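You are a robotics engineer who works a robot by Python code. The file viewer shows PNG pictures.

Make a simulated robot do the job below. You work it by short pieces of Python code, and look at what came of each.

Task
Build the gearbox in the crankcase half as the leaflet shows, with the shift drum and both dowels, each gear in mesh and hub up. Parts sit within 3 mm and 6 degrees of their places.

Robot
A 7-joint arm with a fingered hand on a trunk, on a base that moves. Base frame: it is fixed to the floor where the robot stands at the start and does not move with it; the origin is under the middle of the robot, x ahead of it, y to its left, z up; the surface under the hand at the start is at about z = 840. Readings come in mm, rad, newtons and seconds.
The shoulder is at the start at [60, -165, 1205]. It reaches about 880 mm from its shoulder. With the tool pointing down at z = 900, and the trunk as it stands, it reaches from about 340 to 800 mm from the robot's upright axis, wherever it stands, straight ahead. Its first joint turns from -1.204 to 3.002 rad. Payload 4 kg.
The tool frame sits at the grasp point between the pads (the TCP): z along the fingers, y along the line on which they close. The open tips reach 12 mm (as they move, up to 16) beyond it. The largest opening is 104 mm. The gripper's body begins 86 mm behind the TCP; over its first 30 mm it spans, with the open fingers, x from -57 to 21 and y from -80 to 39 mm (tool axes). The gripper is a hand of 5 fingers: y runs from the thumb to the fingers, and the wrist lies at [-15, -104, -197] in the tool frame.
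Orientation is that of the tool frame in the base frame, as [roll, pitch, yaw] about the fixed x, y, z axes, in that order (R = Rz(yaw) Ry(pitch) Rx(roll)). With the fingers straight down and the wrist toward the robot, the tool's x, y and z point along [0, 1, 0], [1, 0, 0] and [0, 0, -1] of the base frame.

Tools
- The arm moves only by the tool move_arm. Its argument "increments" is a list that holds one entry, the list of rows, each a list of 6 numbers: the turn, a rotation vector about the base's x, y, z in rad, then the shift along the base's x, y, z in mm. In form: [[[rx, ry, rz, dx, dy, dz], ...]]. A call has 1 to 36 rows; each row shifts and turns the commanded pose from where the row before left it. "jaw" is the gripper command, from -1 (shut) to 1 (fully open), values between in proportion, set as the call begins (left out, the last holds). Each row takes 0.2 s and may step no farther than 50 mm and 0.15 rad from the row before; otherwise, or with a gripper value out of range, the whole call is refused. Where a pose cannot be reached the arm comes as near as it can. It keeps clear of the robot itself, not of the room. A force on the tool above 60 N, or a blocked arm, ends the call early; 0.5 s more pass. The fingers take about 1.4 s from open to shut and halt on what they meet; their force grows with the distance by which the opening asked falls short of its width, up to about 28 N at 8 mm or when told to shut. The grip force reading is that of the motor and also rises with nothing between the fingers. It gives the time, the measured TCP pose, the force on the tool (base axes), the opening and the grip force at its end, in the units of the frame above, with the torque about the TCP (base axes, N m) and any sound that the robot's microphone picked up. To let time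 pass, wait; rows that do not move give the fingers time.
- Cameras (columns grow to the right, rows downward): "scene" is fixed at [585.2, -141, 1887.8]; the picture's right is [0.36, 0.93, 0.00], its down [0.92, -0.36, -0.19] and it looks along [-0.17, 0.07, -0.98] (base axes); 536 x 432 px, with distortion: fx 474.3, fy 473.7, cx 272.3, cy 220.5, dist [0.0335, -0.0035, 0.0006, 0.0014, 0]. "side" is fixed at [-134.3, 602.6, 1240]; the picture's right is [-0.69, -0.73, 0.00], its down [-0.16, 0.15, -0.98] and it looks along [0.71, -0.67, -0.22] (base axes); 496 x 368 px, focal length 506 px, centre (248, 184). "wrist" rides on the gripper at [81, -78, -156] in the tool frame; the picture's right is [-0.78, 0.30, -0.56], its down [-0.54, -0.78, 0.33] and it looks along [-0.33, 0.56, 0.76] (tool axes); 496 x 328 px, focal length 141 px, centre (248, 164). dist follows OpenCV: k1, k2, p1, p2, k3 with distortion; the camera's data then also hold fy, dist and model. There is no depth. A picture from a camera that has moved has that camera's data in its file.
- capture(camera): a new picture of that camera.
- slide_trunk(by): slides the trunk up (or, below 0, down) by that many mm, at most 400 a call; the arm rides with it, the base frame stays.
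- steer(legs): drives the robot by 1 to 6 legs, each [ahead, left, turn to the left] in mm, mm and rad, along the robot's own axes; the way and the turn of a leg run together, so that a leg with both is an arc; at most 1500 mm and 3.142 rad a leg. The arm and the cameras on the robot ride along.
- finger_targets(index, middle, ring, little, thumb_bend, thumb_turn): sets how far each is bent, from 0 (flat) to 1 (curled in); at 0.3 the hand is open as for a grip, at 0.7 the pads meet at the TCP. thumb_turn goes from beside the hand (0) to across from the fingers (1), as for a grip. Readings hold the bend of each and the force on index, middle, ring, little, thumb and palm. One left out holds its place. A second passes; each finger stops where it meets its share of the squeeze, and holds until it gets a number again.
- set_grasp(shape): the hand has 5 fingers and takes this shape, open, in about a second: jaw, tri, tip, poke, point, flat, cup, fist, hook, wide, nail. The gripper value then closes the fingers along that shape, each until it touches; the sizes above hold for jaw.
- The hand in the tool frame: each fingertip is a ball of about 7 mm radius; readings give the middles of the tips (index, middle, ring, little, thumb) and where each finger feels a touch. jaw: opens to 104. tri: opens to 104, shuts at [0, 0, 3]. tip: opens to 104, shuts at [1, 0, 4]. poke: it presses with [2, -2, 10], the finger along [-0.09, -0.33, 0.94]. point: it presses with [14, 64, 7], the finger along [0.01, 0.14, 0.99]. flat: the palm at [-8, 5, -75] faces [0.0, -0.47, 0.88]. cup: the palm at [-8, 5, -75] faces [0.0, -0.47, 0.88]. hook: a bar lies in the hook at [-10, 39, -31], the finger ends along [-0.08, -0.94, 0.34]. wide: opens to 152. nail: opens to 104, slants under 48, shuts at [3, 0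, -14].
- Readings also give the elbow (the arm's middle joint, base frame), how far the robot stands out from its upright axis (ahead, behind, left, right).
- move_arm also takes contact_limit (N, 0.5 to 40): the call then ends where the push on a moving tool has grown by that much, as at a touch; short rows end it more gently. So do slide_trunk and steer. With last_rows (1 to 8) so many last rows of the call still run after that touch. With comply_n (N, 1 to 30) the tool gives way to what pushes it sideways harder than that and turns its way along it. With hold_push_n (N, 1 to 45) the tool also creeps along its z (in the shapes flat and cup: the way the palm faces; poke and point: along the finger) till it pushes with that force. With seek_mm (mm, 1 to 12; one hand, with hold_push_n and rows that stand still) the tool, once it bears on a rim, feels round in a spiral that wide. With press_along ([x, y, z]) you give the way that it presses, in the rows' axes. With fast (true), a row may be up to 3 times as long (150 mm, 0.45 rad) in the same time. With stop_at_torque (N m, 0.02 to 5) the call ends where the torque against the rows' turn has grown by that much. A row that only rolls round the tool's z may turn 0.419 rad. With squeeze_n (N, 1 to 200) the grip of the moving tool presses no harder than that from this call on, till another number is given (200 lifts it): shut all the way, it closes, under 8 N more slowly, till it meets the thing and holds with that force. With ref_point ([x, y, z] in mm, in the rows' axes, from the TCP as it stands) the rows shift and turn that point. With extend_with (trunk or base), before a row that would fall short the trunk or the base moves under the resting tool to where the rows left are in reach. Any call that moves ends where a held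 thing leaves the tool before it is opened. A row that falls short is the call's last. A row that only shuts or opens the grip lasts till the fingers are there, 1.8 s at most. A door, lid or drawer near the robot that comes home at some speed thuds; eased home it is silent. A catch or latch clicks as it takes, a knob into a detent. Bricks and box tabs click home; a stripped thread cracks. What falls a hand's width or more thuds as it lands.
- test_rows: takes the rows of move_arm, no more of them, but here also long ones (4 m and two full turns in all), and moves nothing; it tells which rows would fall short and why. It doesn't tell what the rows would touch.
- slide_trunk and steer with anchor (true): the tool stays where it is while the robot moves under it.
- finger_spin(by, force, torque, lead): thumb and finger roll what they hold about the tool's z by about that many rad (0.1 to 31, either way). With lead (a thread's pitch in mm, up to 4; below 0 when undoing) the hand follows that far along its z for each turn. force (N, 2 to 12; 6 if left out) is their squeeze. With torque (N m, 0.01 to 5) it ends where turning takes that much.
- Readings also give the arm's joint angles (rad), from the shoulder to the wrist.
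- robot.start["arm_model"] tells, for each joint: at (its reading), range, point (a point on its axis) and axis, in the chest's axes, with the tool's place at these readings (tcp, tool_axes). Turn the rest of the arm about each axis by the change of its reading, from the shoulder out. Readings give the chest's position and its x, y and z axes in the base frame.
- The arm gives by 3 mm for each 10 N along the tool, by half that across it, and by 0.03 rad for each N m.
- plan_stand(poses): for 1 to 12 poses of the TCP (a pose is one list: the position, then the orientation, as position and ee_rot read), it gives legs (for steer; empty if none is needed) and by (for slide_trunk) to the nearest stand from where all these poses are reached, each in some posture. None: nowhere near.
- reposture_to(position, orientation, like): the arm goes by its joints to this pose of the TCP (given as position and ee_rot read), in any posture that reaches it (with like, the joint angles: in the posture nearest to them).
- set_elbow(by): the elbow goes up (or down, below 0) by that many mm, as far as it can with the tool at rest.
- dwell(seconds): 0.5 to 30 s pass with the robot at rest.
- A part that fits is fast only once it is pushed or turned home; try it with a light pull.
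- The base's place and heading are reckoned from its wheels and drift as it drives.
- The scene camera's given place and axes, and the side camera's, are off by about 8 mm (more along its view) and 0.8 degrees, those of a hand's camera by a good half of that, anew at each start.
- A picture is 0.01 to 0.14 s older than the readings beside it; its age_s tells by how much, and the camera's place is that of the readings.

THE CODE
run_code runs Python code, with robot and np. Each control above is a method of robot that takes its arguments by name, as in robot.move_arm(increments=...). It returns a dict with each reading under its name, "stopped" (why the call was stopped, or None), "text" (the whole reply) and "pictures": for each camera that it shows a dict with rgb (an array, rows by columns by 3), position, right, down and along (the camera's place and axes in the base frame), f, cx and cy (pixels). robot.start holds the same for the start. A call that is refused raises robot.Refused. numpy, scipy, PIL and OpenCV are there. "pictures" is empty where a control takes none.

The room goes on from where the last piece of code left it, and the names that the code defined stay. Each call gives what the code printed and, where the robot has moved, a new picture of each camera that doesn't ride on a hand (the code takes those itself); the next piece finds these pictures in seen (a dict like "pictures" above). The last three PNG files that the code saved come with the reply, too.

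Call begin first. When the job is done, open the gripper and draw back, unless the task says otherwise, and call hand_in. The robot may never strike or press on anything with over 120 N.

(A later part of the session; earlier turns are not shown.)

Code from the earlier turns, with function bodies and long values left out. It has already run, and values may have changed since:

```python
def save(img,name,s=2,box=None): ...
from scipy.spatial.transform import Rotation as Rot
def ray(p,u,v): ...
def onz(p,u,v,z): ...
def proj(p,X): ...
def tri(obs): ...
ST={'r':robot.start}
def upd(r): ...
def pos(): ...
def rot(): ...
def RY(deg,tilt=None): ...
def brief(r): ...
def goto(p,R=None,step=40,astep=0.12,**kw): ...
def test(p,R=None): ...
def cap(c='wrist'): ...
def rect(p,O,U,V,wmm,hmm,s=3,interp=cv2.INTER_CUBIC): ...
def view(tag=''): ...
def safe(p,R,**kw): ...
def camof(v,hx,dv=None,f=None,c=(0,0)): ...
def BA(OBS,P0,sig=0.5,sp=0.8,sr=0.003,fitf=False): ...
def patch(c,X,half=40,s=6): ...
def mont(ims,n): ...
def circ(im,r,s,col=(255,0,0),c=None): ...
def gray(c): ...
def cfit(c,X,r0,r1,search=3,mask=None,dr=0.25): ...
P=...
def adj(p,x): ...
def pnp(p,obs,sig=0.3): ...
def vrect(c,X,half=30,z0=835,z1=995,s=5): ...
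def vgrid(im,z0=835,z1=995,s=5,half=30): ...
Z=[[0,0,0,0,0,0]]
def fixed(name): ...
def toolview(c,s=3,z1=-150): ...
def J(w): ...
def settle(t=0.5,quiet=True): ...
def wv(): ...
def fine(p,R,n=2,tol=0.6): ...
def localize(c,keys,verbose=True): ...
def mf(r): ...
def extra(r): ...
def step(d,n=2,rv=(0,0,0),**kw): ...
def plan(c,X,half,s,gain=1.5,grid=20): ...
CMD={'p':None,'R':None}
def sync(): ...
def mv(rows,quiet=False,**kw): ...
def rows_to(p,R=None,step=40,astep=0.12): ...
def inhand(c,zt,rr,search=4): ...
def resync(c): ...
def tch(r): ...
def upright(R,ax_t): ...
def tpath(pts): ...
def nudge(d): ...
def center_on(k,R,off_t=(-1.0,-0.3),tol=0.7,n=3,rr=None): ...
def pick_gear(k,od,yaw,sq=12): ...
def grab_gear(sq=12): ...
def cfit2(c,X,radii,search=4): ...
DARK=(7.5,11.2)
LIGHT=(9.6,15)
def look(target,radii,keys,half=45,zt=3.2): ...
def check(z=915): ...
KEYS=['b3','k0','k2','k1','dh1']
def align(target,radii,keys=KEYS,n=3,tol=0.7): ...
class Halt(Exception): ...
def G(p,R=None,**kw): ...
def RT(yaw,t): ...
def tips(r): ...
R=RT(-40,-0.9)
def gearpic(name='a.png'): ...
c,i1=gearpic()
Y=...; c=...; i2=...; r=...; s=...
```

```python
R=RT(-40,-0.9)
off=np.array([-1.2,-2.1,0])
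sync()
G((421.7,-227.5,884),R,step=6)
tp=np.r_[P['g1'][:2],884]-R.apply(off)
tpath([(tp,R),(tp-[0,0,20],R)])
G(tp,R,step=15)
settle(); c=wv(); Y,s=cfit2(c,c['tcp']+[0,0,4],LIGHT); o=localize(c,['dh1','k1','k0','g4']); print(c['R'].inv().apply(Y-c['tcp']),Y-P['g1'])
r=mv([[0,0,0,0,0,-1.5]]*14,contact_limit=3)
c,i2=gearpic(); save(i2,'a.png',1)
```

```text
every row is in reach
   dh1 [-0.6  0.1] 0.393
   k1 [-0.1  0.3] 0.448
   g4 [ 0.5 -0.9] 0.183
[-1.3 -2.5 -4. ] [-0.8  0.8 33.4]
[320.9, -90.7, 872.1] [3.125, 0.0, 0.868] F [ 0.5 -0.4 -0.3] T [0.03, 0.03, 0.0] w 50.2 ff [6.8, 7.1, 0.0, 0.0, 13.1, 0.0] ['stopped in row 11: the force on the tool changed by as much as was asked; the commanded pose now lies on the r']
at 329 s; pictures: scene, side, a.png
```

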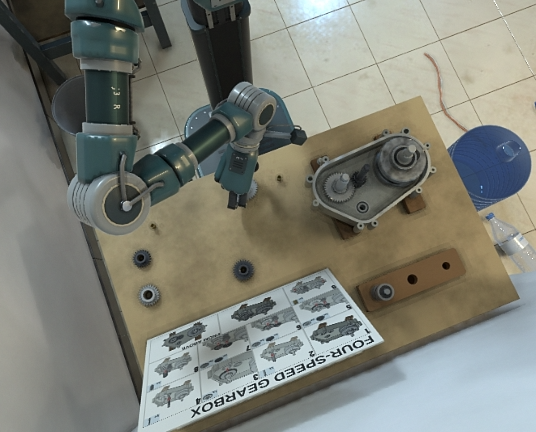

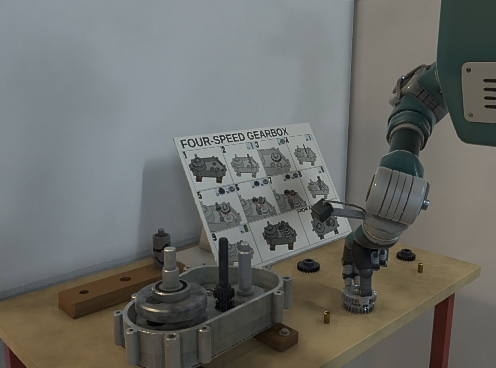

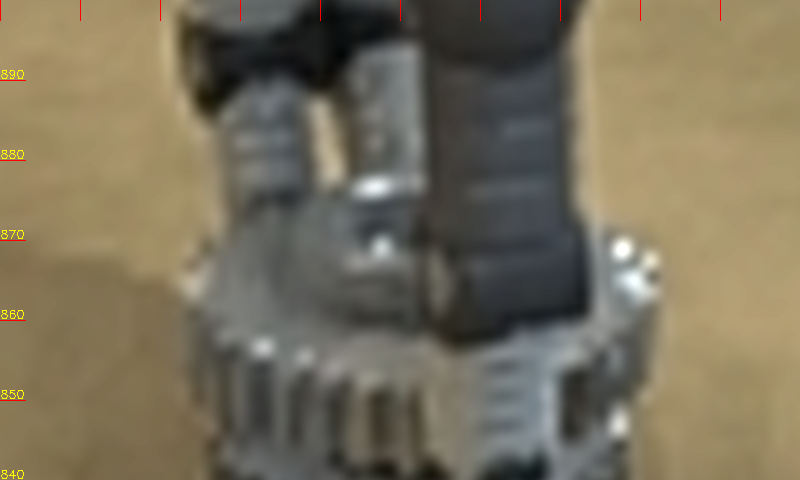

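```python
r=step([0,0,-0.5])
r=mv(Z*3,jaw=J(70))
r=mv([[0,0,0,0,0,-1.25]]*4+Z*2); print(tips(r))
settle(); c=wv(); Y,s=cfit2(c,np.r_[c['tcp'][:2],873],LIGHT); print(c['tcp'],c['R'].inv().apply(Y-c['tcp']),s)
r=mv(Z*6,jaw=-1,squeeze_n=14); print(tips(r),r['fingertips'],tch(r))
settle(); c=wv(); ZT=873-c['tcp'][2]; print('ZT',ZT)
r=mv([[0,0,0,0,0,3]]*4+Z*3); print(tips(r),r['fingertips'],tch(r))
c,i1=gearpic(); Y,s=cfit2(c,c['tcp']+[0,0,ZT],LIGHT); print(c['R'].inv().apply(Y-c['tcp']),s)
r=mv([[0,0,0,0,0,4],[0,0,0,0,0,-4]]*4+Z*2); print(r['fingertips'],tch(r))
c,i2=gearpic(); Y,s=cfit2(c,c['tcp']+[0,0,ZT],LIGHT); print(c['R'].inv().apply(Y-c['tcp']),s)
save(np.vstack([i1,i2]),'a.png',1)
```

```text
[320.9, -90.7, 872.1] [-0.4 -0.4 -0.9] 50.2 []
[320.9, -91.2, 871.7] [3.125, 0.0, 0.868] F [ 0.1 -0.  -0.1] T [0.01, -0.03, 0.0] w 72.1 ff [0.0, 0.0, 0.0, 0.0, 0.1, 0.0] []
[320.5, -92.1, 865.0] [3.125, 0.0, 0.868] F [-0.3  0.1 -0.1] T [-0.02, 0.02, 0.02] w 72.1 ff [0.1, 0.0, 0.0, 0.1, 0.1, 0.0] []
[862.2 861.4 860.5]
[321.1 -92.  865.3] [-1.5 -1.8 -7.7] 0.5263628853701598
[320.6, -92.2, 864.9] [3.125, 0.0, 0.868] F [ 0.1  0.1 -0. ] T [-0.01, 0.01, 0.03] w 50.1 ff [6.8, 8.0, 0.0, 0.0, 14.5, 0.0] []
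[861.9 861.7 860.6] [[9.5, 28.5, 3.5], [-9.3, 30.2, 3.7], [-24.8, -6.0, -64.1], [-36.8, -6.3, -68.6], [-0.1, -37.0, 3.7]] ['touch: [[7.6, 25.8, 3.8], [-8.3, 26.1, 3.8], -, -, [-0.3, -32.2, 3.4]]']
ZT 7.873842905772449
[321.5, -90.1, 876.5] [3.125, 0.0, 0.868] F [-0.1 -0.2 -1.8] T [-0.03, -0.02, -0.03] w 49.7 ff [6.7, 8.0, 0.1, 0.0, 14.6, 0.0] []
[873.5 873.3 872.2] [[9.5, 28.5, 3.5], [-9.3, 30.2, 3.7], [-24.9, -5.6, -64.2], [-37.0, -5.4, -69.8], [-0.1, -37.0, 3.7]] ['touch: [[6.9, 25.3, 3.2], [-8.5, 25.8, 3.9], -, -, [-0.2, -33.0, 2.5]]']
[-1.8 -3.  -7.9] 0.5565947862363004
[320.6, -92.1, 877.1] [3.125, 0.0, 0.868] F [ 0.3 -0.2 -1.5] T [-0.01, -0.02, 0.0] w 49.7 ff [6.8, 7.9, 0.0, 0.1, 14.6, 0.1] []
[[9.5, 28.5, 3.5], [-9.3, 30.2, 3.7], [-24.9, -5.6, -64.2], [-37.0, -5.4, -69.8], [-0.1, -37.0, 3.7]] ['touch: [[6.7, 25.7, 3.6], [-7.2, 25.8, 4.4], -, -, [0.2, -31.6, 2.5]]']
[-1.8 -2.9 -7.9] 0.5475331998292975
at 340 s; pictures: scene, side, a.png
```

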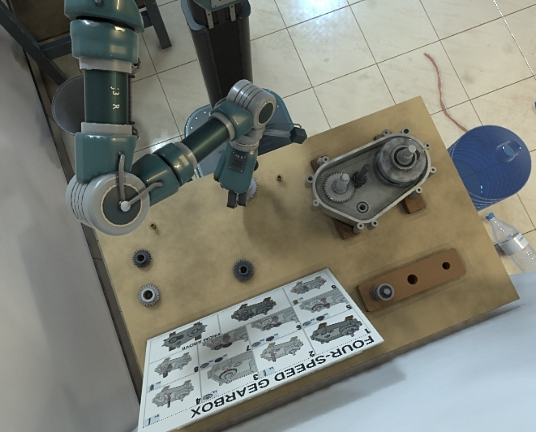

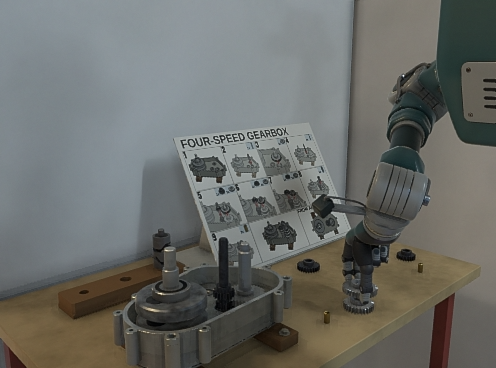

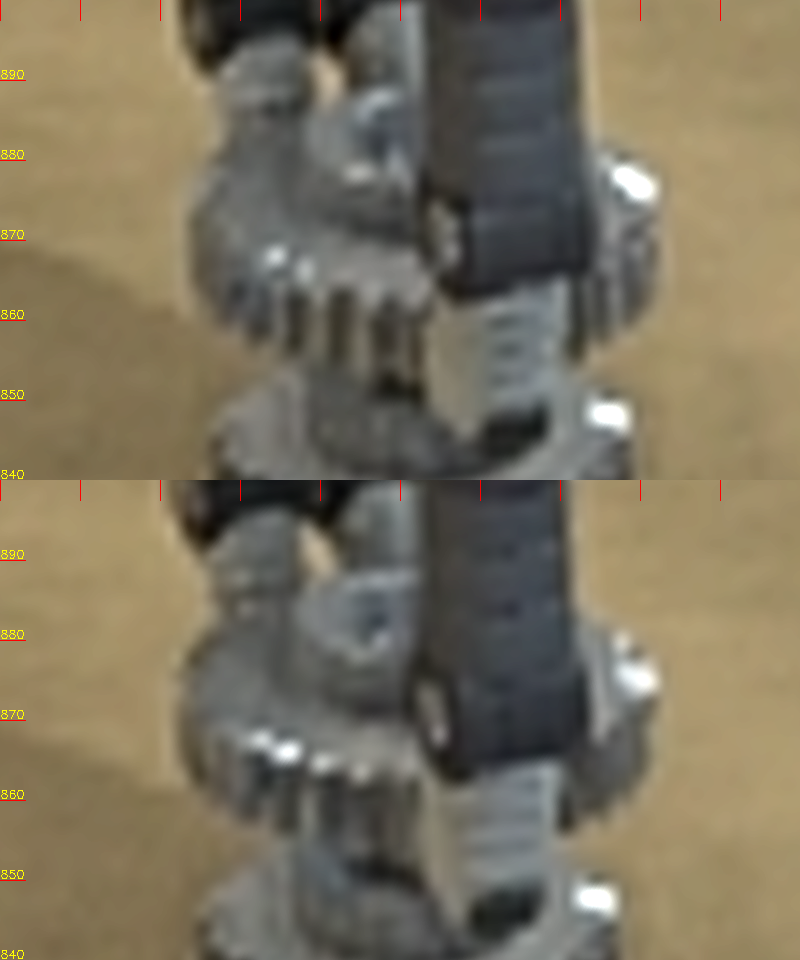

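```python
ZT=7.0
def align(target,radii,keys=KEYS,n=3,tol=0.7):
    for i in range(n):
        settle(); e,c=look(target,radii,keys,zt=ZT)
        if np.abs(e).max()<tol: break
        if i<n-1 and np.abs(e).max()<6: nudge(-e*0.8)
    return e,c
off=np.array([-1.3,-3.3,0])
G((340,-80,930),RT(-40,-0.9),step=18)
G((380,-20,1015),RT(-30,-0.9),step=22)
R=RT(-10,-0.9)
tp=np.r_[P['b1'][:2],1015]-R.apply(off)
G(tp,R,step=22)
G(tp-[0,0,16],R,step=8,quiet=False)
e,c=align(P['b1'],LIGHT)
```

```text
[405.6, 99.2, 996.4] [3.129, -0.005, 1.402] F [-0.4 -0.5 -0.8] T [0.01, -0.02, -0.02] w 49.8 ff [7.4, 8.4, 0.0, 0.1, 15.4, 0.0] []
tcp [405.9  98.9 996.5] cmd [405.1 100.2 999.1] offs [[-0.1, 1.5], [0.5, 1.4], [-0.3, 1.7], [-4.9, 4.2], [0.2, 1.0]] 
 in hand [-2.2 -2.6 -7. ] 0.49  ERR [ 1.4 -3.9]
tcp [403.8 101.  997.4] cmd [403.9 103.4 999.1] offs [[-0.4, -0.1], [0.0, -0.3], [-0.4, -0.5], [0.6, 4.3], [2.7, -0.8]] 
 in hand [-2.2 -2.6 -7. ] 0.49  ERR [-0.8 -0.1]
tcp [404.1 101.7 997. ] cmd [404.6 103.4 999.1] offs [[-0.8, 0.1], [-0.6, -0.1], [-1.0, 0.2], [0.9, 4.8], [-1.1, -0.5]] 
 in hand [-2.2 -2.5 -7. ] 0.48  ERR [0.3 0.4]
at 348 s; pictures: scene, side, w.png, a.png
```

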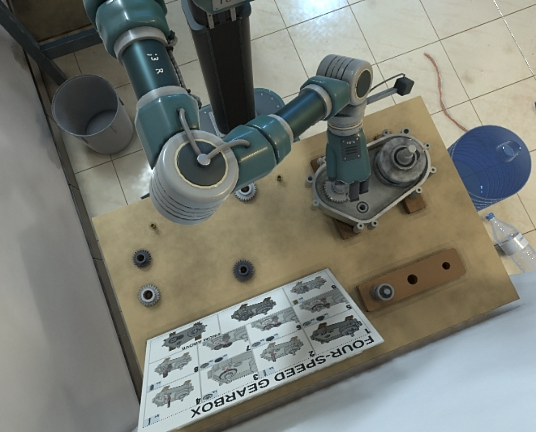

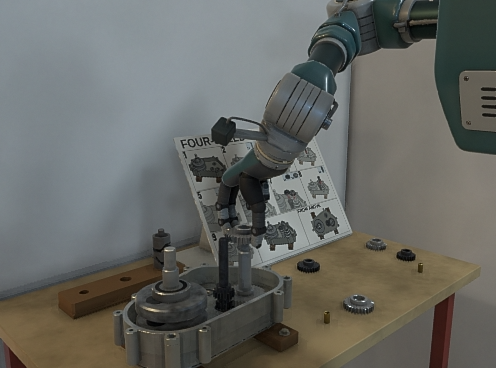

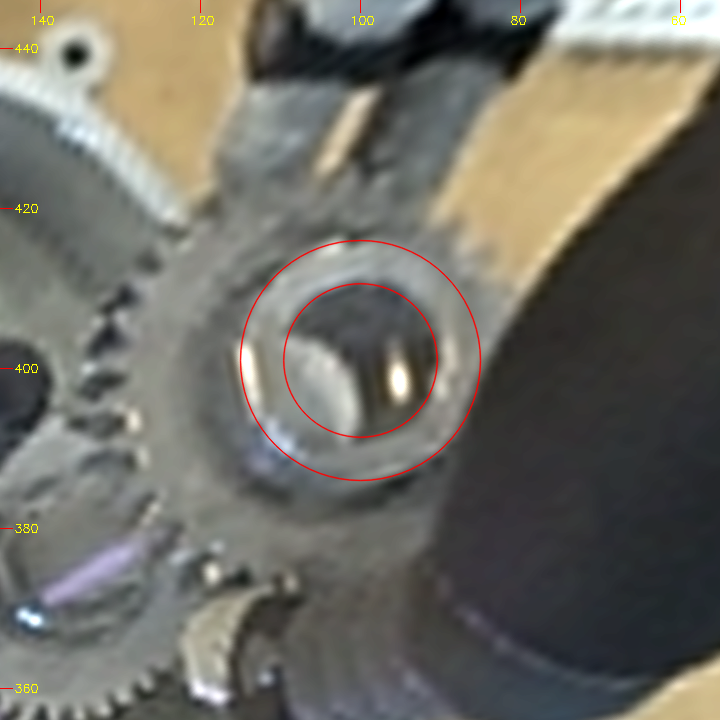

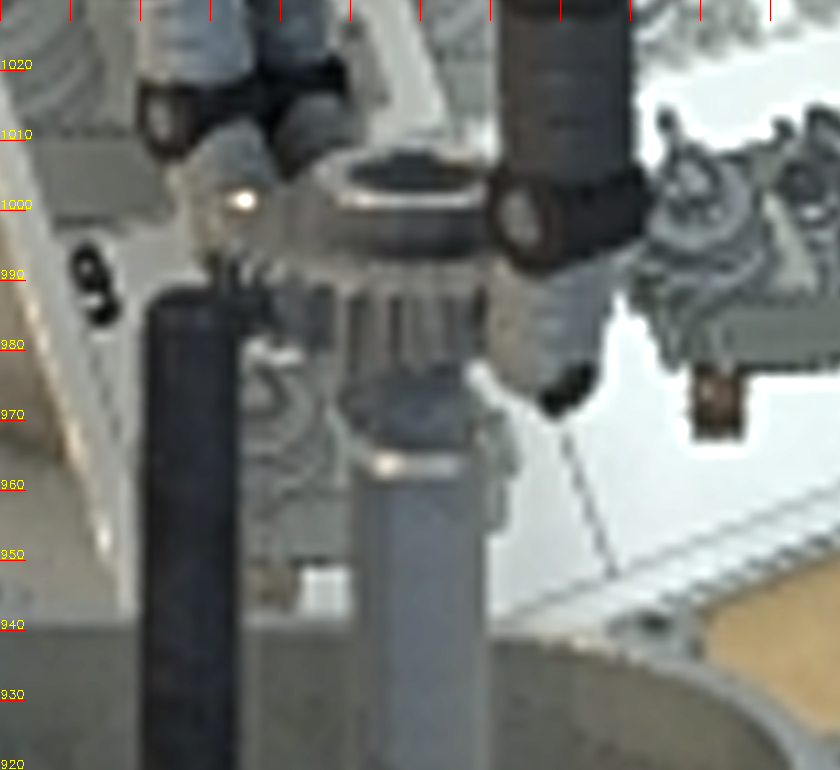

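```python
r=mv([[0,0,0,0,0,-3]]*14,contact_limit=5)
if not r['stopped']:
    r=mv([[0,0,0,0,0,-4]]*6+[[0,0,0,0,0,-1.5]]*13,contact_limit=5)
r=settle(quiet=False)
check(916)
```

```text
[405.1, 102.3, 956.3] [3.129, -0.004, 1.401] F [ 0.4 -2.2 -1.5] T [0.0, 0.01, 0.05] w 49.3 ff [7.7, 9.3, 0.0, 0.0, 14.7, 0.1] []
[405.1, 101.4, 926.2] [3.13, -0.004, 1.4] F [-0.1 -2.3 -0.4] T [-0.02, -0.01, 0.0] w 49.9 ff [7.5, 9.0, 0.0, 0.1, 15.6, 0.1] ['stopped in row 13: the force on the tool changed by as much as was asked; the commanded pose now lies on the r']
time=354.7 position=[405.0, 101.5, 926.1] ee_rot=[3.127, -0.006, 1.4] ft_force=[0.8, -2.4, 0.9] ft_torque=[0.01, 0.0, 0.07] grip_width=49.9 gripper_force=13.8 finger forces=[7.7, 9.3, 0.2, 0.0, 15.2, 0.0] 
   > mean force: [0.5, -2.68, 0.45]
   > touch: [[7.5, 24.6, 4.3], [-5.9, 25.3, 3.2], -, -, [0.0, -33.1, 4.0]]
at 355 s; pictures: scene, side, w.png, a.png
```

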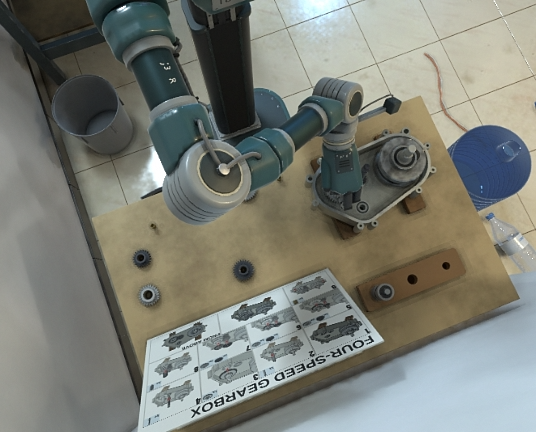

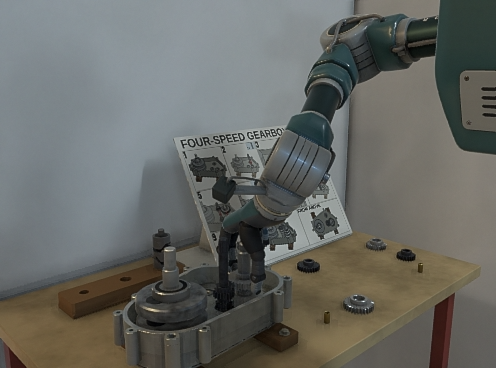

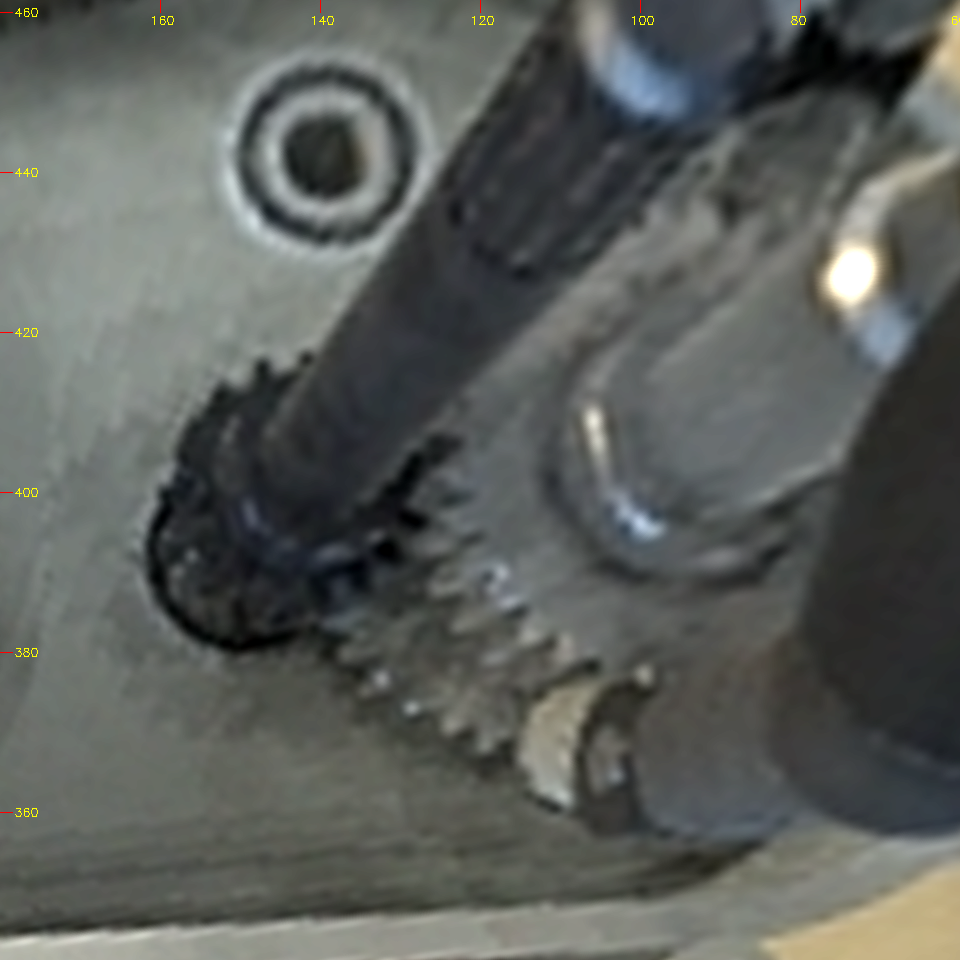

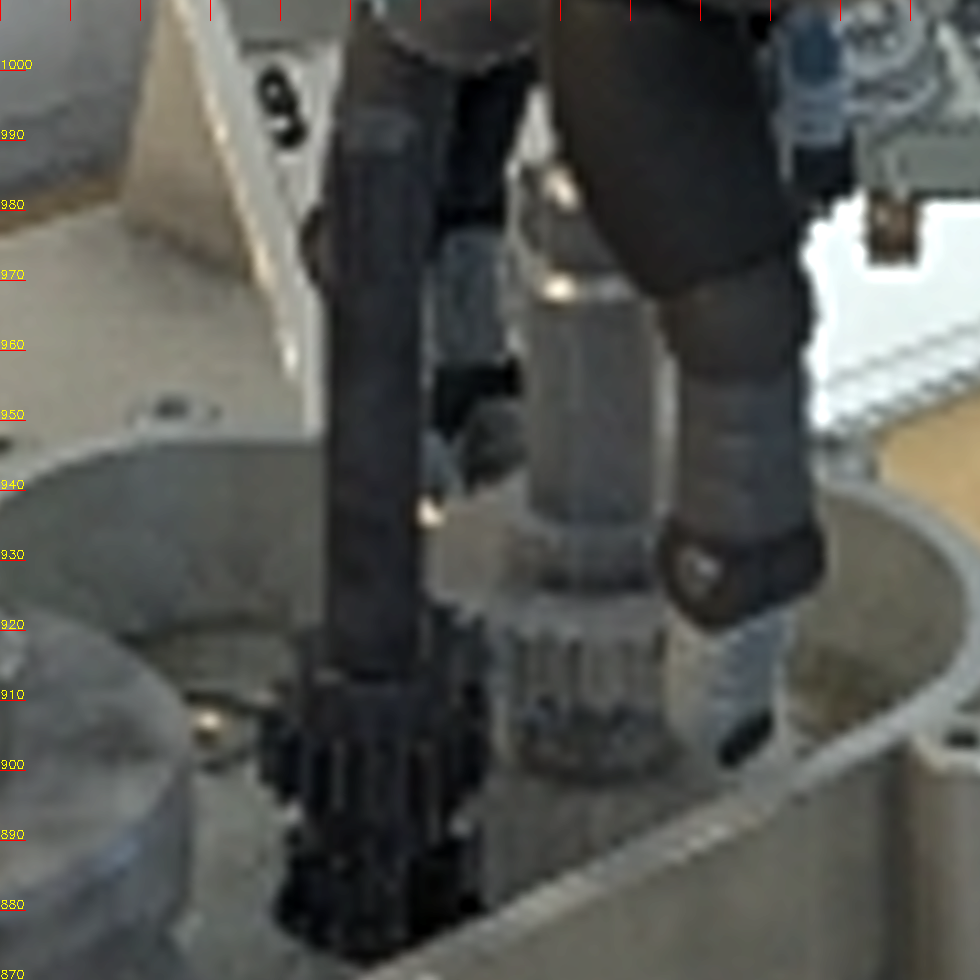

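```python
def twist(da,center,dz=0,n=2):
    "turn about the vertical through center by da (deg)"
    p=np.array(ST['r']['position'],float); c=np.r_[center[:2],p[2]]
    Rz=Rot.from_euler('z',da,degrees=True); d=Rz.apply(p-c)-(p-c)
    r=mv([list(map(float,np.r_[Rz.as_rotvec(),d+[0,0,dz]]))]+Z*n,quiet=True)
    print(r['position'],round(np.degrees(r['ee_rot'][2])-90,1),mf(r),r['ft_torque'],r['grip_width'],extra(r)); return r
r=step([0,-0.8,-0.3])
for i in range(7):
    r=twist(-2,P['b1'])
    if mf(r)[2]<-1.3 or r['stopped']: break
```

```text
[405.0, 101.5, 926.1] [ 0.3 -2.3  0.3] 49.9 []
[404.8, 101.7, 926.1] -11.7 [ 0.6 -3.4  0.7] [0.0, -0.01, 0.05] 49.8 []
[404.8, 101.0, 925.7] -13.6 [-0.1 -1.6 -0.7] [0.01, 0.03, 0.02] 49.8 []
[405.1, 100.7, 924.5] -16.1 [ 0.2 -2.4 -0.7] [-0.02, -0.01, 0.01] 49.8 []
[405.4, 100.7, 924.8] -17.9 [ 0.3 -2.3 -2.3] [-0.02, -0.01, 0.01] 49.8 []
at 358 s; pictures: scene, side
```

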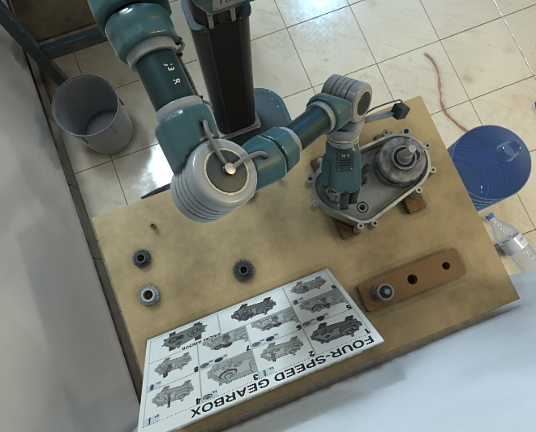

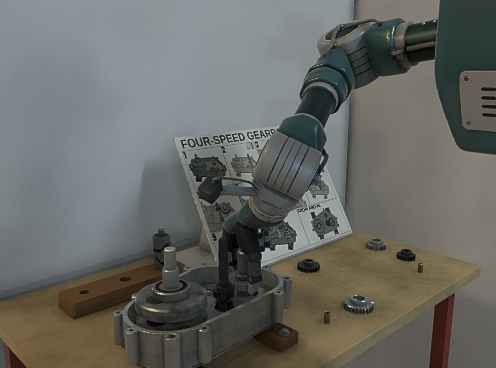

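```python
r=mv([[0,0,0,0,-0.1,-1.2]]*12,contact_limit=5)
r=settle(quiet=False)
check(916)
```

```text
[405.8, 100.3, 915.0] [3.131, 0.0, 1.258] F [-0.4 -0.2 -0.2] T [0.02, 0.0, 0.01] w 49.9 ff [7.4, 8.2, 0.0, 0.0, 15.9, 0.0] ['stopped in row 11: the force on the tool changed by as much as was asked; the commanded pose now lies on the r']
time=361.4 position=[405.8, 100.4, 915.2] ee_rot=[3.129, 0.0, 1.258] ft_force=[-0.6, 0.1, 0.9] ft_torque=[0.01, 0.02, -0.02] grip_width=48.9 gripper_force=14.5 finger forces=[6.3, 8.1, 0.0, 0.1, 15.0, 0.1] 
   > mean force: [-0.59, 0.2, 0.27]
   > touch: [[6.0, 24.4, 4.4], [-7.9, 26.0, 3.1], -, -, [0.1, -31.8, 2.3]]
at 361 s; pictures: scene, side, w.png, a.png
```

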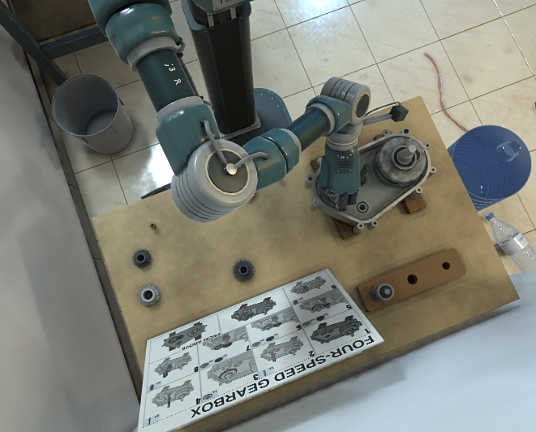

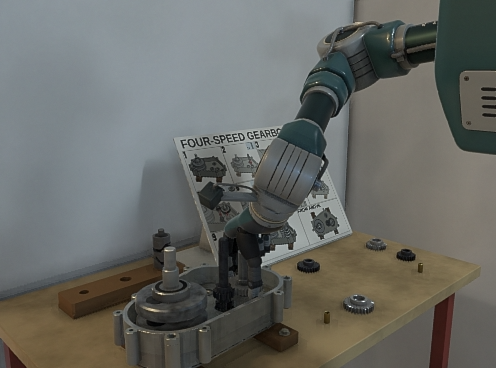

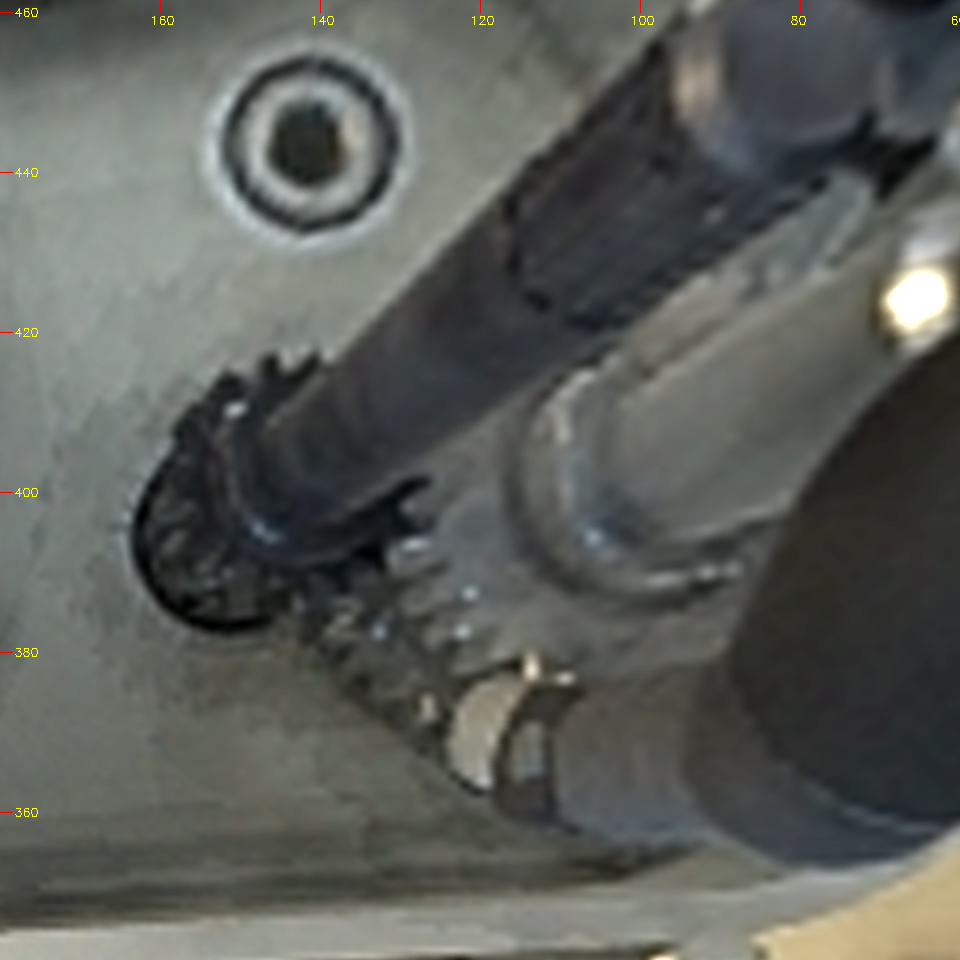

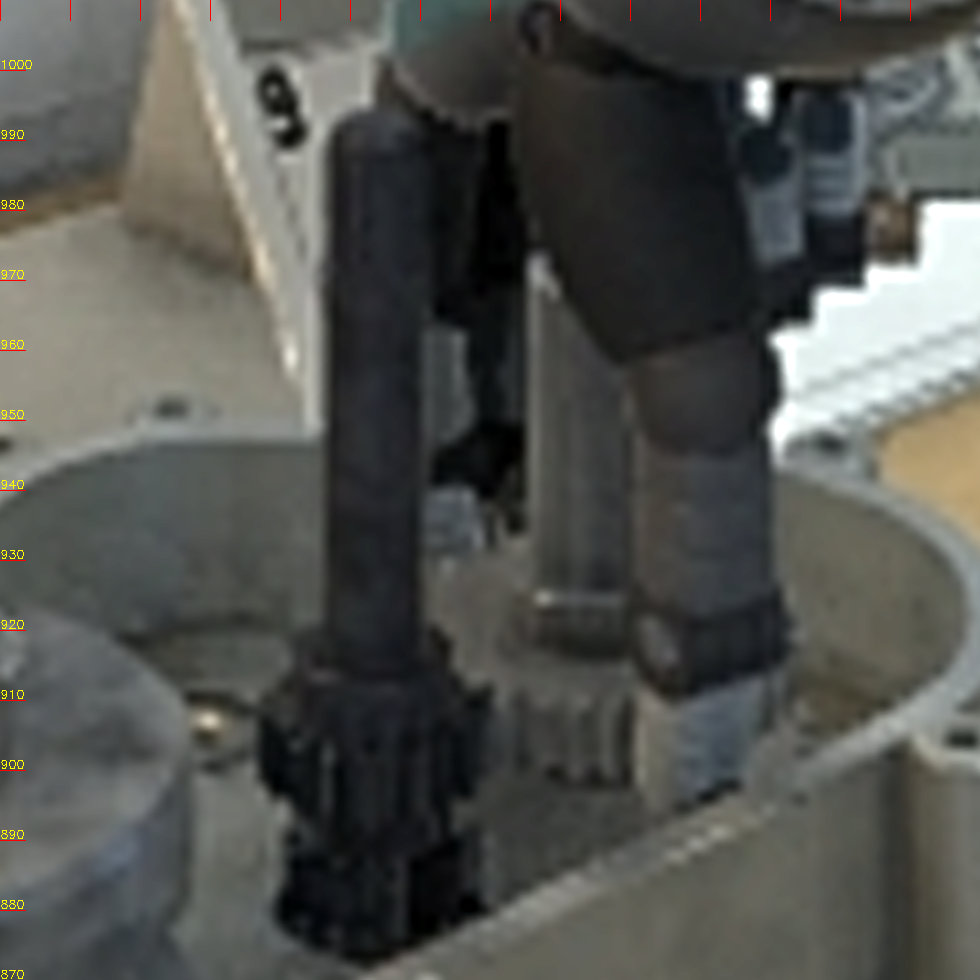

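```python
r=mv(Z*4,jaw=J(61))
r=mv([[0,0,0,0,0,6]]*5,contact_limit=4)
if not r['stopped']: r=mv([[0,0,0,0,0,16]]*5,contact_limit=4)
settle(); check(916)
```

```text
[406.1, 100.7, 915.3] [3.128, 0.0, 1.258] F [-1.6  0.6  1.2] T [-0.03, -0.12, 0.01] w 61.3 ff [0.0, 3.5, 0.0, 0.0, 0.2, 0.0] []
[404.9, 100.8, 945.6] [3.129, 0.0, 1.259] F [0.4 0.6 0. ] T [0.01, 0.03, 0.0] w 61.3 ff [0.1, 0.0, 0.0, 0.0, 0.0, 0.1] []
[405.5, 99.3, 1024.9] [3.129, 0.0, 1.259] F [ 0.8 -0.7  0.1] T [0.0, -0.04, 0.02] w 61.3 ff [0.0, 0.0, 0.1, 0.0, 0.0, 0.0] []
at 369 s; pictures: scene, side, w.png, a.png
```

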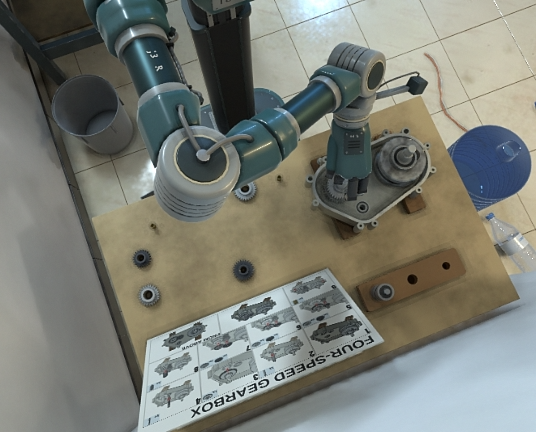

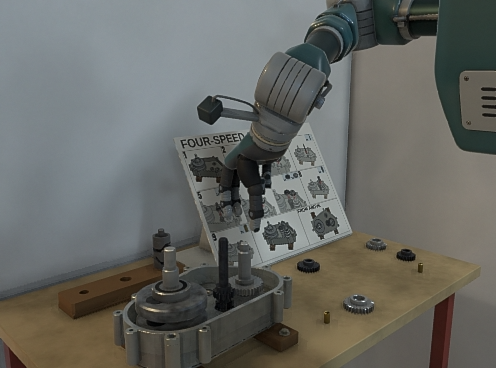

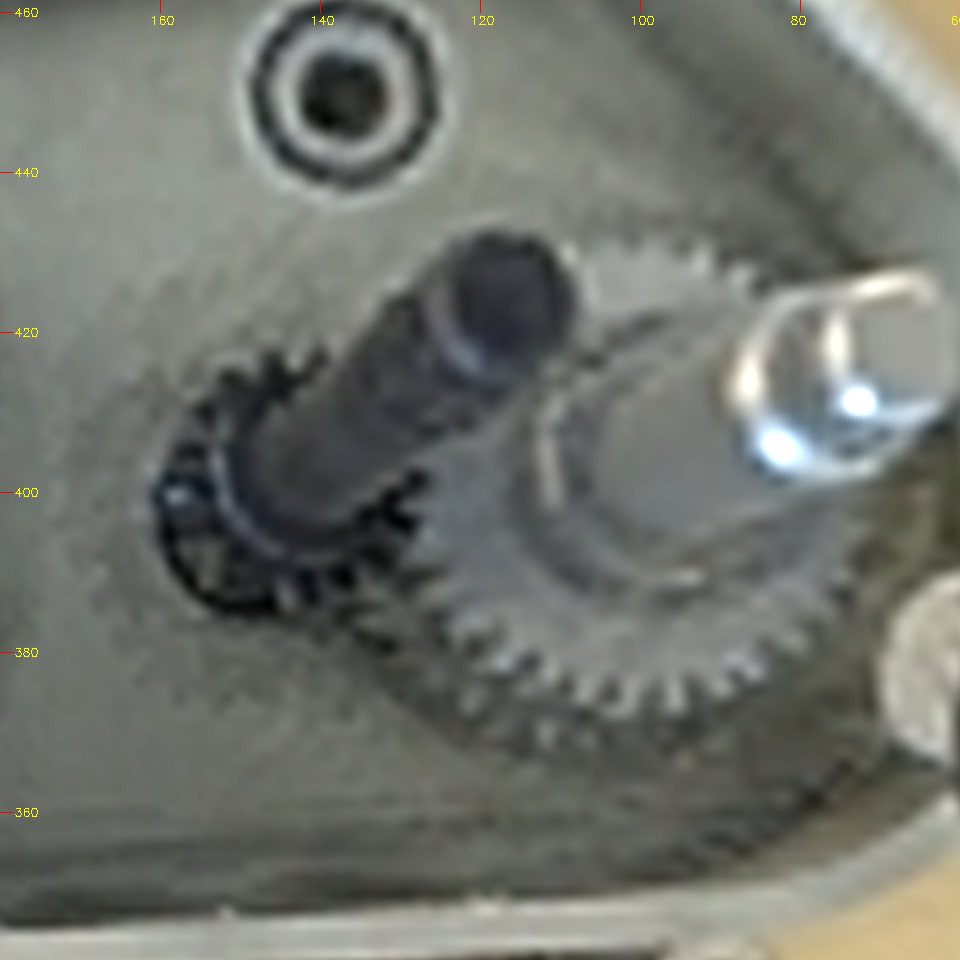

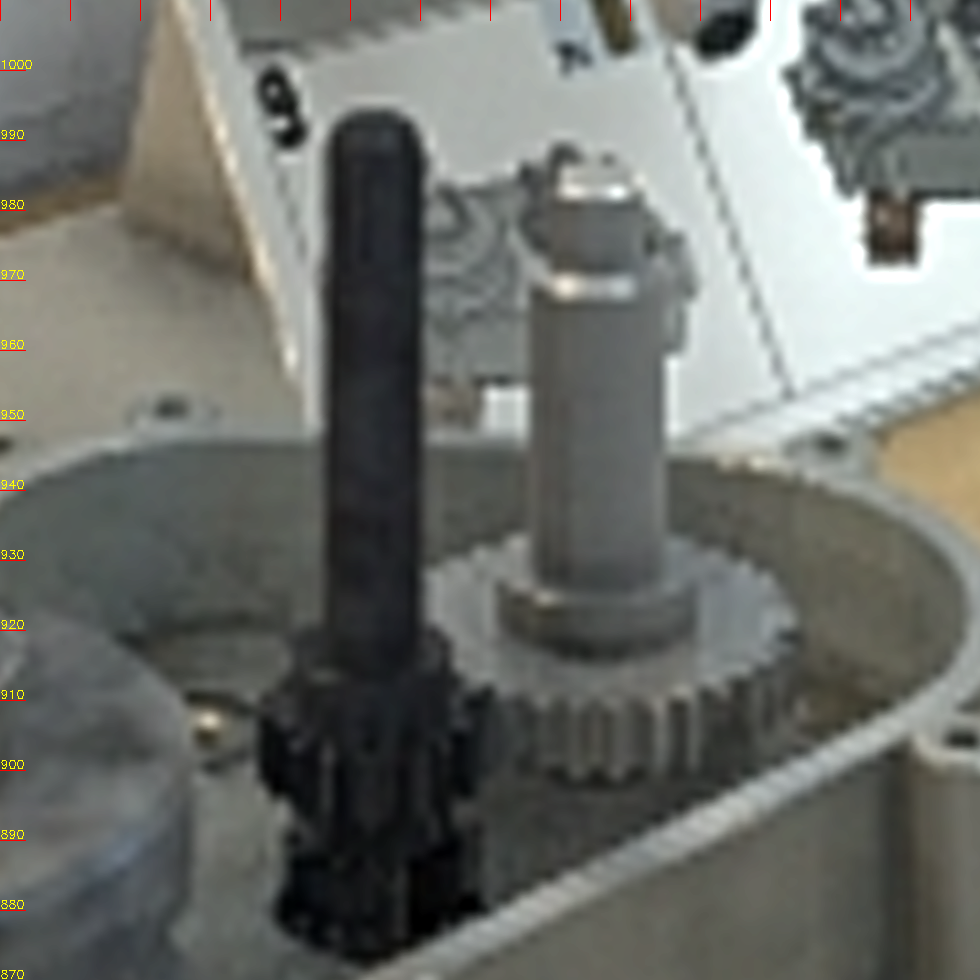

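```python
TILT=-0.9
def approach(k,od,yaw):
    R=RT(yaw,TILT)
    mv(Z,jaw=J(od+14),quiet=True)
    G((P[k][0],P[k][1],900),R,step=30); G((P[k][0],P[k][1],866),R,step=15)
    c,Y=center_on(k,R,off_t=(-1.2,-0.8))
    save(plan(c,Y,45,8,1.8),'w.png',1)
    return R
def grab(radii,sq=10):
    r=mv([[0,0,0,0,0,-1.5]]*14,contact_limit=3); print(tch(r))
    if pos()[2]>857: raise Halt('touched too high')
    for i in range(3):
        r=step([0,0,-0.8]); print(r['finger forces'])
        if mf(r)[2]>3: break
    r=mv(Z*6,jaw=-1,squeeze_n=sq); print(tips(r),r['fingertips'],tch(r))
    r=mv([[0,0,0,0,0,3]]*4+Z*3); print(r['fingertips'],tch(r))
    c,i1=gearpic(); Y,s=cfit2(c,c['tcp']+[0,0,3.5],radii); off=c['R'].inv().apply(Y-c['tcp']); print('in hand',off,s)
    save(i1,'a.png',1); im=plan(c,Y,45,8,1.8); [circ(im,q,8) for q in radii]; save(im,'w.png',1)
    return off*[1,1,0]
sync()
G((400,-60,1020),RT(-40,TILT)); G((390,-280,950),RT(-50,TILT))
R=approach('g6',39,-50)
off=grab(DARK,10)
```

```text
see g6 [ 381.8 -359.2  855.1] 0.22 tcp [ 380.3 -357.   866.9] e [ 2.9 -2. ]
 see g6 [ 380.4 -359.8  855.1] 0.28 tcp [ 382.1 -360.4  866.4] e [-0.2  0.8]
 see g6 [ 380.9 -359.9  855.1] 0.24 tcp [ 382.5 -360.1  866.7] e [-0.2  0.4]
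[382.1, -360.5, 853.3] [3.125, -0.006, 0.699] F [-0.1  0.  -0.5] T [0.01, 0.0, 0.0] w 53.5 ff [0.1, 0.0, 0.0, 0.0, 0.0, 0.0] ['stopped in row 11: the force on the tool changed by as much as was asked; the commanded pose now lies on the r']
[]
[382.7, -360.7, 851.5] [ 0.2 -0.4  1.6] 53.3 []
[0.1, 0.1, 0.0, 0.0, 2.2, 0.0]
[383.8, -358.5, 851.7] [ 0.2 -0.7  4.3] 53.1 []
[0.1, 0.0, 0.0, 0.0, 4.1, 0.0]
[381.7, -358.9, 852.5] [3.133, -0.007, 0.697] F [-0.8  0.9  4.6] T [0.15, 0.1, -0.02] w 31.4 ff [5.7, 3.8, 0.0, 0.1, 13.8, 0.0] []
[848.7 849.8 849.7] [[8.8, 17.8, 4.0], [-7.7, 18.6, 2.8], [-25.5, -7.0, -63.8], [-35.0, -6.5, -68.0], [0.3, -29.0, 2.6]] ['touch: [[8.2, 12.7, 4.9], [-7.3, 13.9, 3.0], -, -, [0.8, -27.0, 6.2]]']
[383.3, -359.0, 864.1] [3.127, -0.005, 0.698] F [-0.2 -0.1 -0.7] T [-0.01, 0.01, 0.0] w 31.3 ff [5.7, 4.4, 0.1, 0.0, 10.3, 0.1] []
[[8.8, 17.8, 4.0], [-7.7, 18.6, 2.8], [-25.9, -5.0, -64.7], [-37.4, -6.0, -69.9], [0.3, -29.0, 2.6]] ['touch: [[7.6, 12.6, 3.8], [-6.9, 15.1, 2.4], -, -, [0.5, -23.5, 3.9]]']
in hand [-0.9 -4.5 -3.6] 0.5413409079760653
at 386 s; pictures: scene, side, a.png, w.png
```

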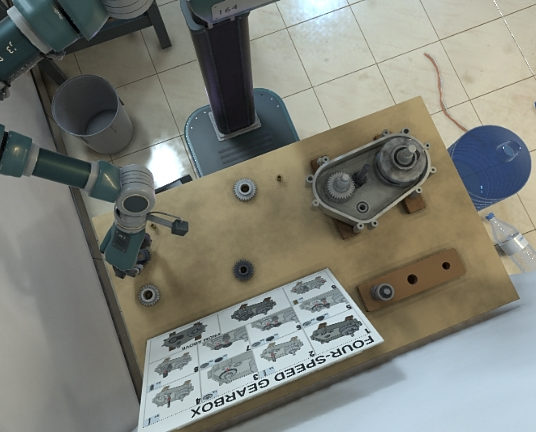

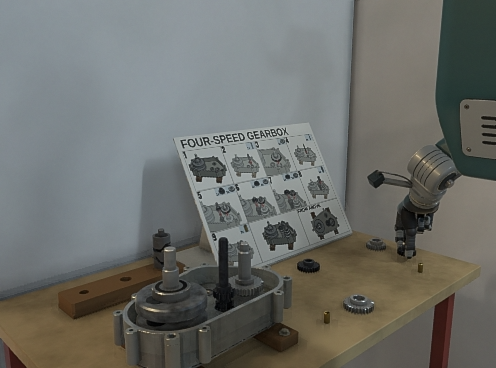

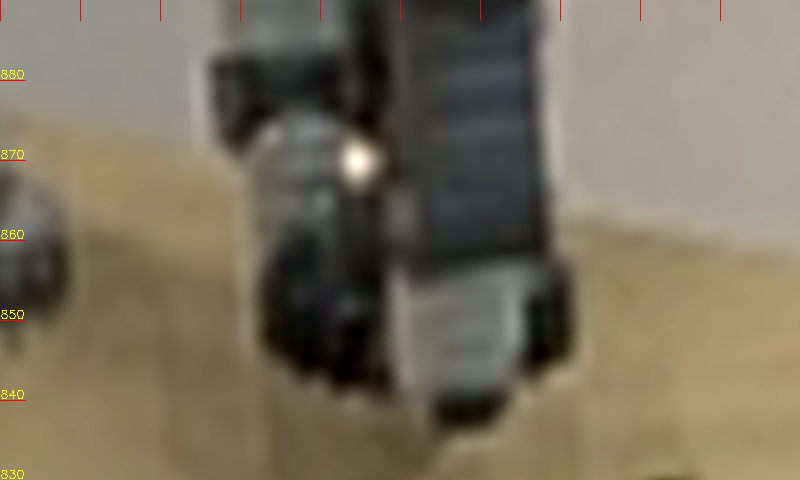

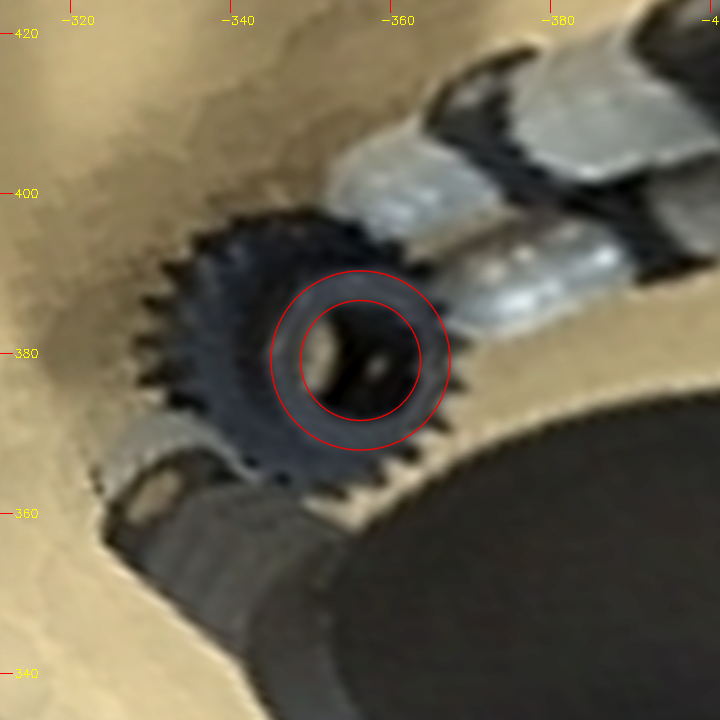

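```python
def regrip(sup,od,radii,off,R,sq=12):
    global ZT
    sync()
    G((pos()[0],pos()[1],885),None,step=7)
    tp=np.r_[P[sup][:2],885]-R.apply(off)
    G(tp,R,step=16)
    for i in range(2):
        settle(); c=wv(); Y,s=cfit2(c,c['tcp']+[0,0,3.5],radii,search=6); e=(Y-P[sup])[:2]; print('over support',e,round(s,2))
        if np.abs(e).max()<1.8 or np.abs(e).max()>7: break
        nudge(-e*0.8)
    r=mv([[0,0,0,0,0,-1.5]]*14,contact_limit=3)
    if not r['stopped'] or not 867<pos()[2]<875: raise Halt('no rest')
    z0=pos()[2]
    r=step([0,0,-0.5])
    r=mv(Z*3,jaw=J(od+12),quiet=True)
    settle(); c=wv(); Y,s=cfit2(c,np.r_[c['tcp'][:2],873],radii,search=6); o=c['R'].inv().apply(Y-c['tcp']); print('resting',o,round(s,2))
    d=R.apply([o[0]+1.2,o[1]+1.2,0])
    r=mv([[0,0,0,d[0]/4,d[1]/4,-1.1]]*4+Z*2); print(tips(r))
    settle(); c=wv(); Y,s=cfit2(c,np.r_[c['tcp'][:2],873],radii,search=6); print(c['tcp'],c['R'].inv().apply(Y-c['tcp']),s)
    r=mv(Z*6,jaw=-1,squeeze_n=sq); print(tips(r),r['fingertips'],tch(r))
    settle(); c=wv(); ZT=873-c['tcp'][2]; print('ZT',ZT)
    r=mv([[0,0,0,0,0,3]]*4+Z*3); print(r['fingertips'],tch(r))
    c,i1=gearpic(); Y,s=cfit2(c,c['tcp']+[0,0,ZT],radii,search=5); off=c['R'].inv().apply(Y-c['tcp']); print('in hand',off,s)
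    save(i1,'a.png',1); im=plan(c,Y,45,8,1.8); [circ(im,q,8) for q in radii]; save(im,'w.png',1)
    return off*[1,1,0]
off=regrip('g4',39,DARK,off,R,12)
```

```text
over support [-0.7 -1.4] 0.52
[492.1, -162.6, 869.7] [3.123, 0.004, 0.699] F [ 0.  -0.2 -0.2] T [0.01, 0.03, -0.03] w 30.1 ff [6.5, 4.5, 0.0, 0.1, 10.8, 0.1] ['stopped in row 12: the force on the tool changed by as much as was asked; the commanded pose now lies on the r']
[490.2, -162.9, 870.8] [0.6 0.4 1.1] 30.0 []
resting [-2.6 -3.9 -3.5] 0.56
[488.9, -161.5, 865.0] [3.123, 0.004, 0.699] F [-0.2 -0.1  0.1] T [-0.01, -0.03, -0.03] w 50.3 ff [0.1, 0.0, 0.0, 0.0, 0.1, 0.0] []
[860.8 861.8 861.4]
[ 488.7 -161.3  864.2] [-1.6 -1.9 -8.8] 0.5559921188719752
[488.8, -161.5, 864.9] [3.123, 0.004, 0.699] F [ 0.   0.3 -0.1] T [-0.01, -0.01, -0.01] w 32.5 ff [5.4, 5.4, 0.0, 0.0, 11.3, 0.0] []
[862.1 861.2 862.3] [[8.7, 22.2, 3.2], [-8.3, 23.2, 4.2], [-25.4, -5.3, -65.2], [-37.3, -6.1, -68.5], [0.2, -26.0, 2.1]] ['touch: [[6.9, 16.4, 4.2], [-8.0, 17.5, 4.5], -, -, [-1.0, -19.5, 3.5]]']
ZT 8.928324197497204
[489.2, -161.4, 876.5] [3.123, 0.004, 0.699] F [-0.2 -0.1 -0.7] T [0.03, -0.01, 0.0] w 32.4 ff [5.3, 5.3, 0.1, 0.0, 11.5, 0.0] []
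[[8.7, 22.2, 3.2], [-8.3, 23.2, 4.2], [-25.4, -5.3, -65.2], [-37.6, -5.9, -70.2], [0.2, -26.0, 2.1]] ['touch: [[7.7, 17.2, 3.8], [-7.5, 18.0, 4.6], -, -, [-0.1, -20.3, 2.8]]']
in hand [-1.3 -0.6 -8.9] 0.5617590995531313
at 404 s; pictures: scene, side, a.png, w.png
```

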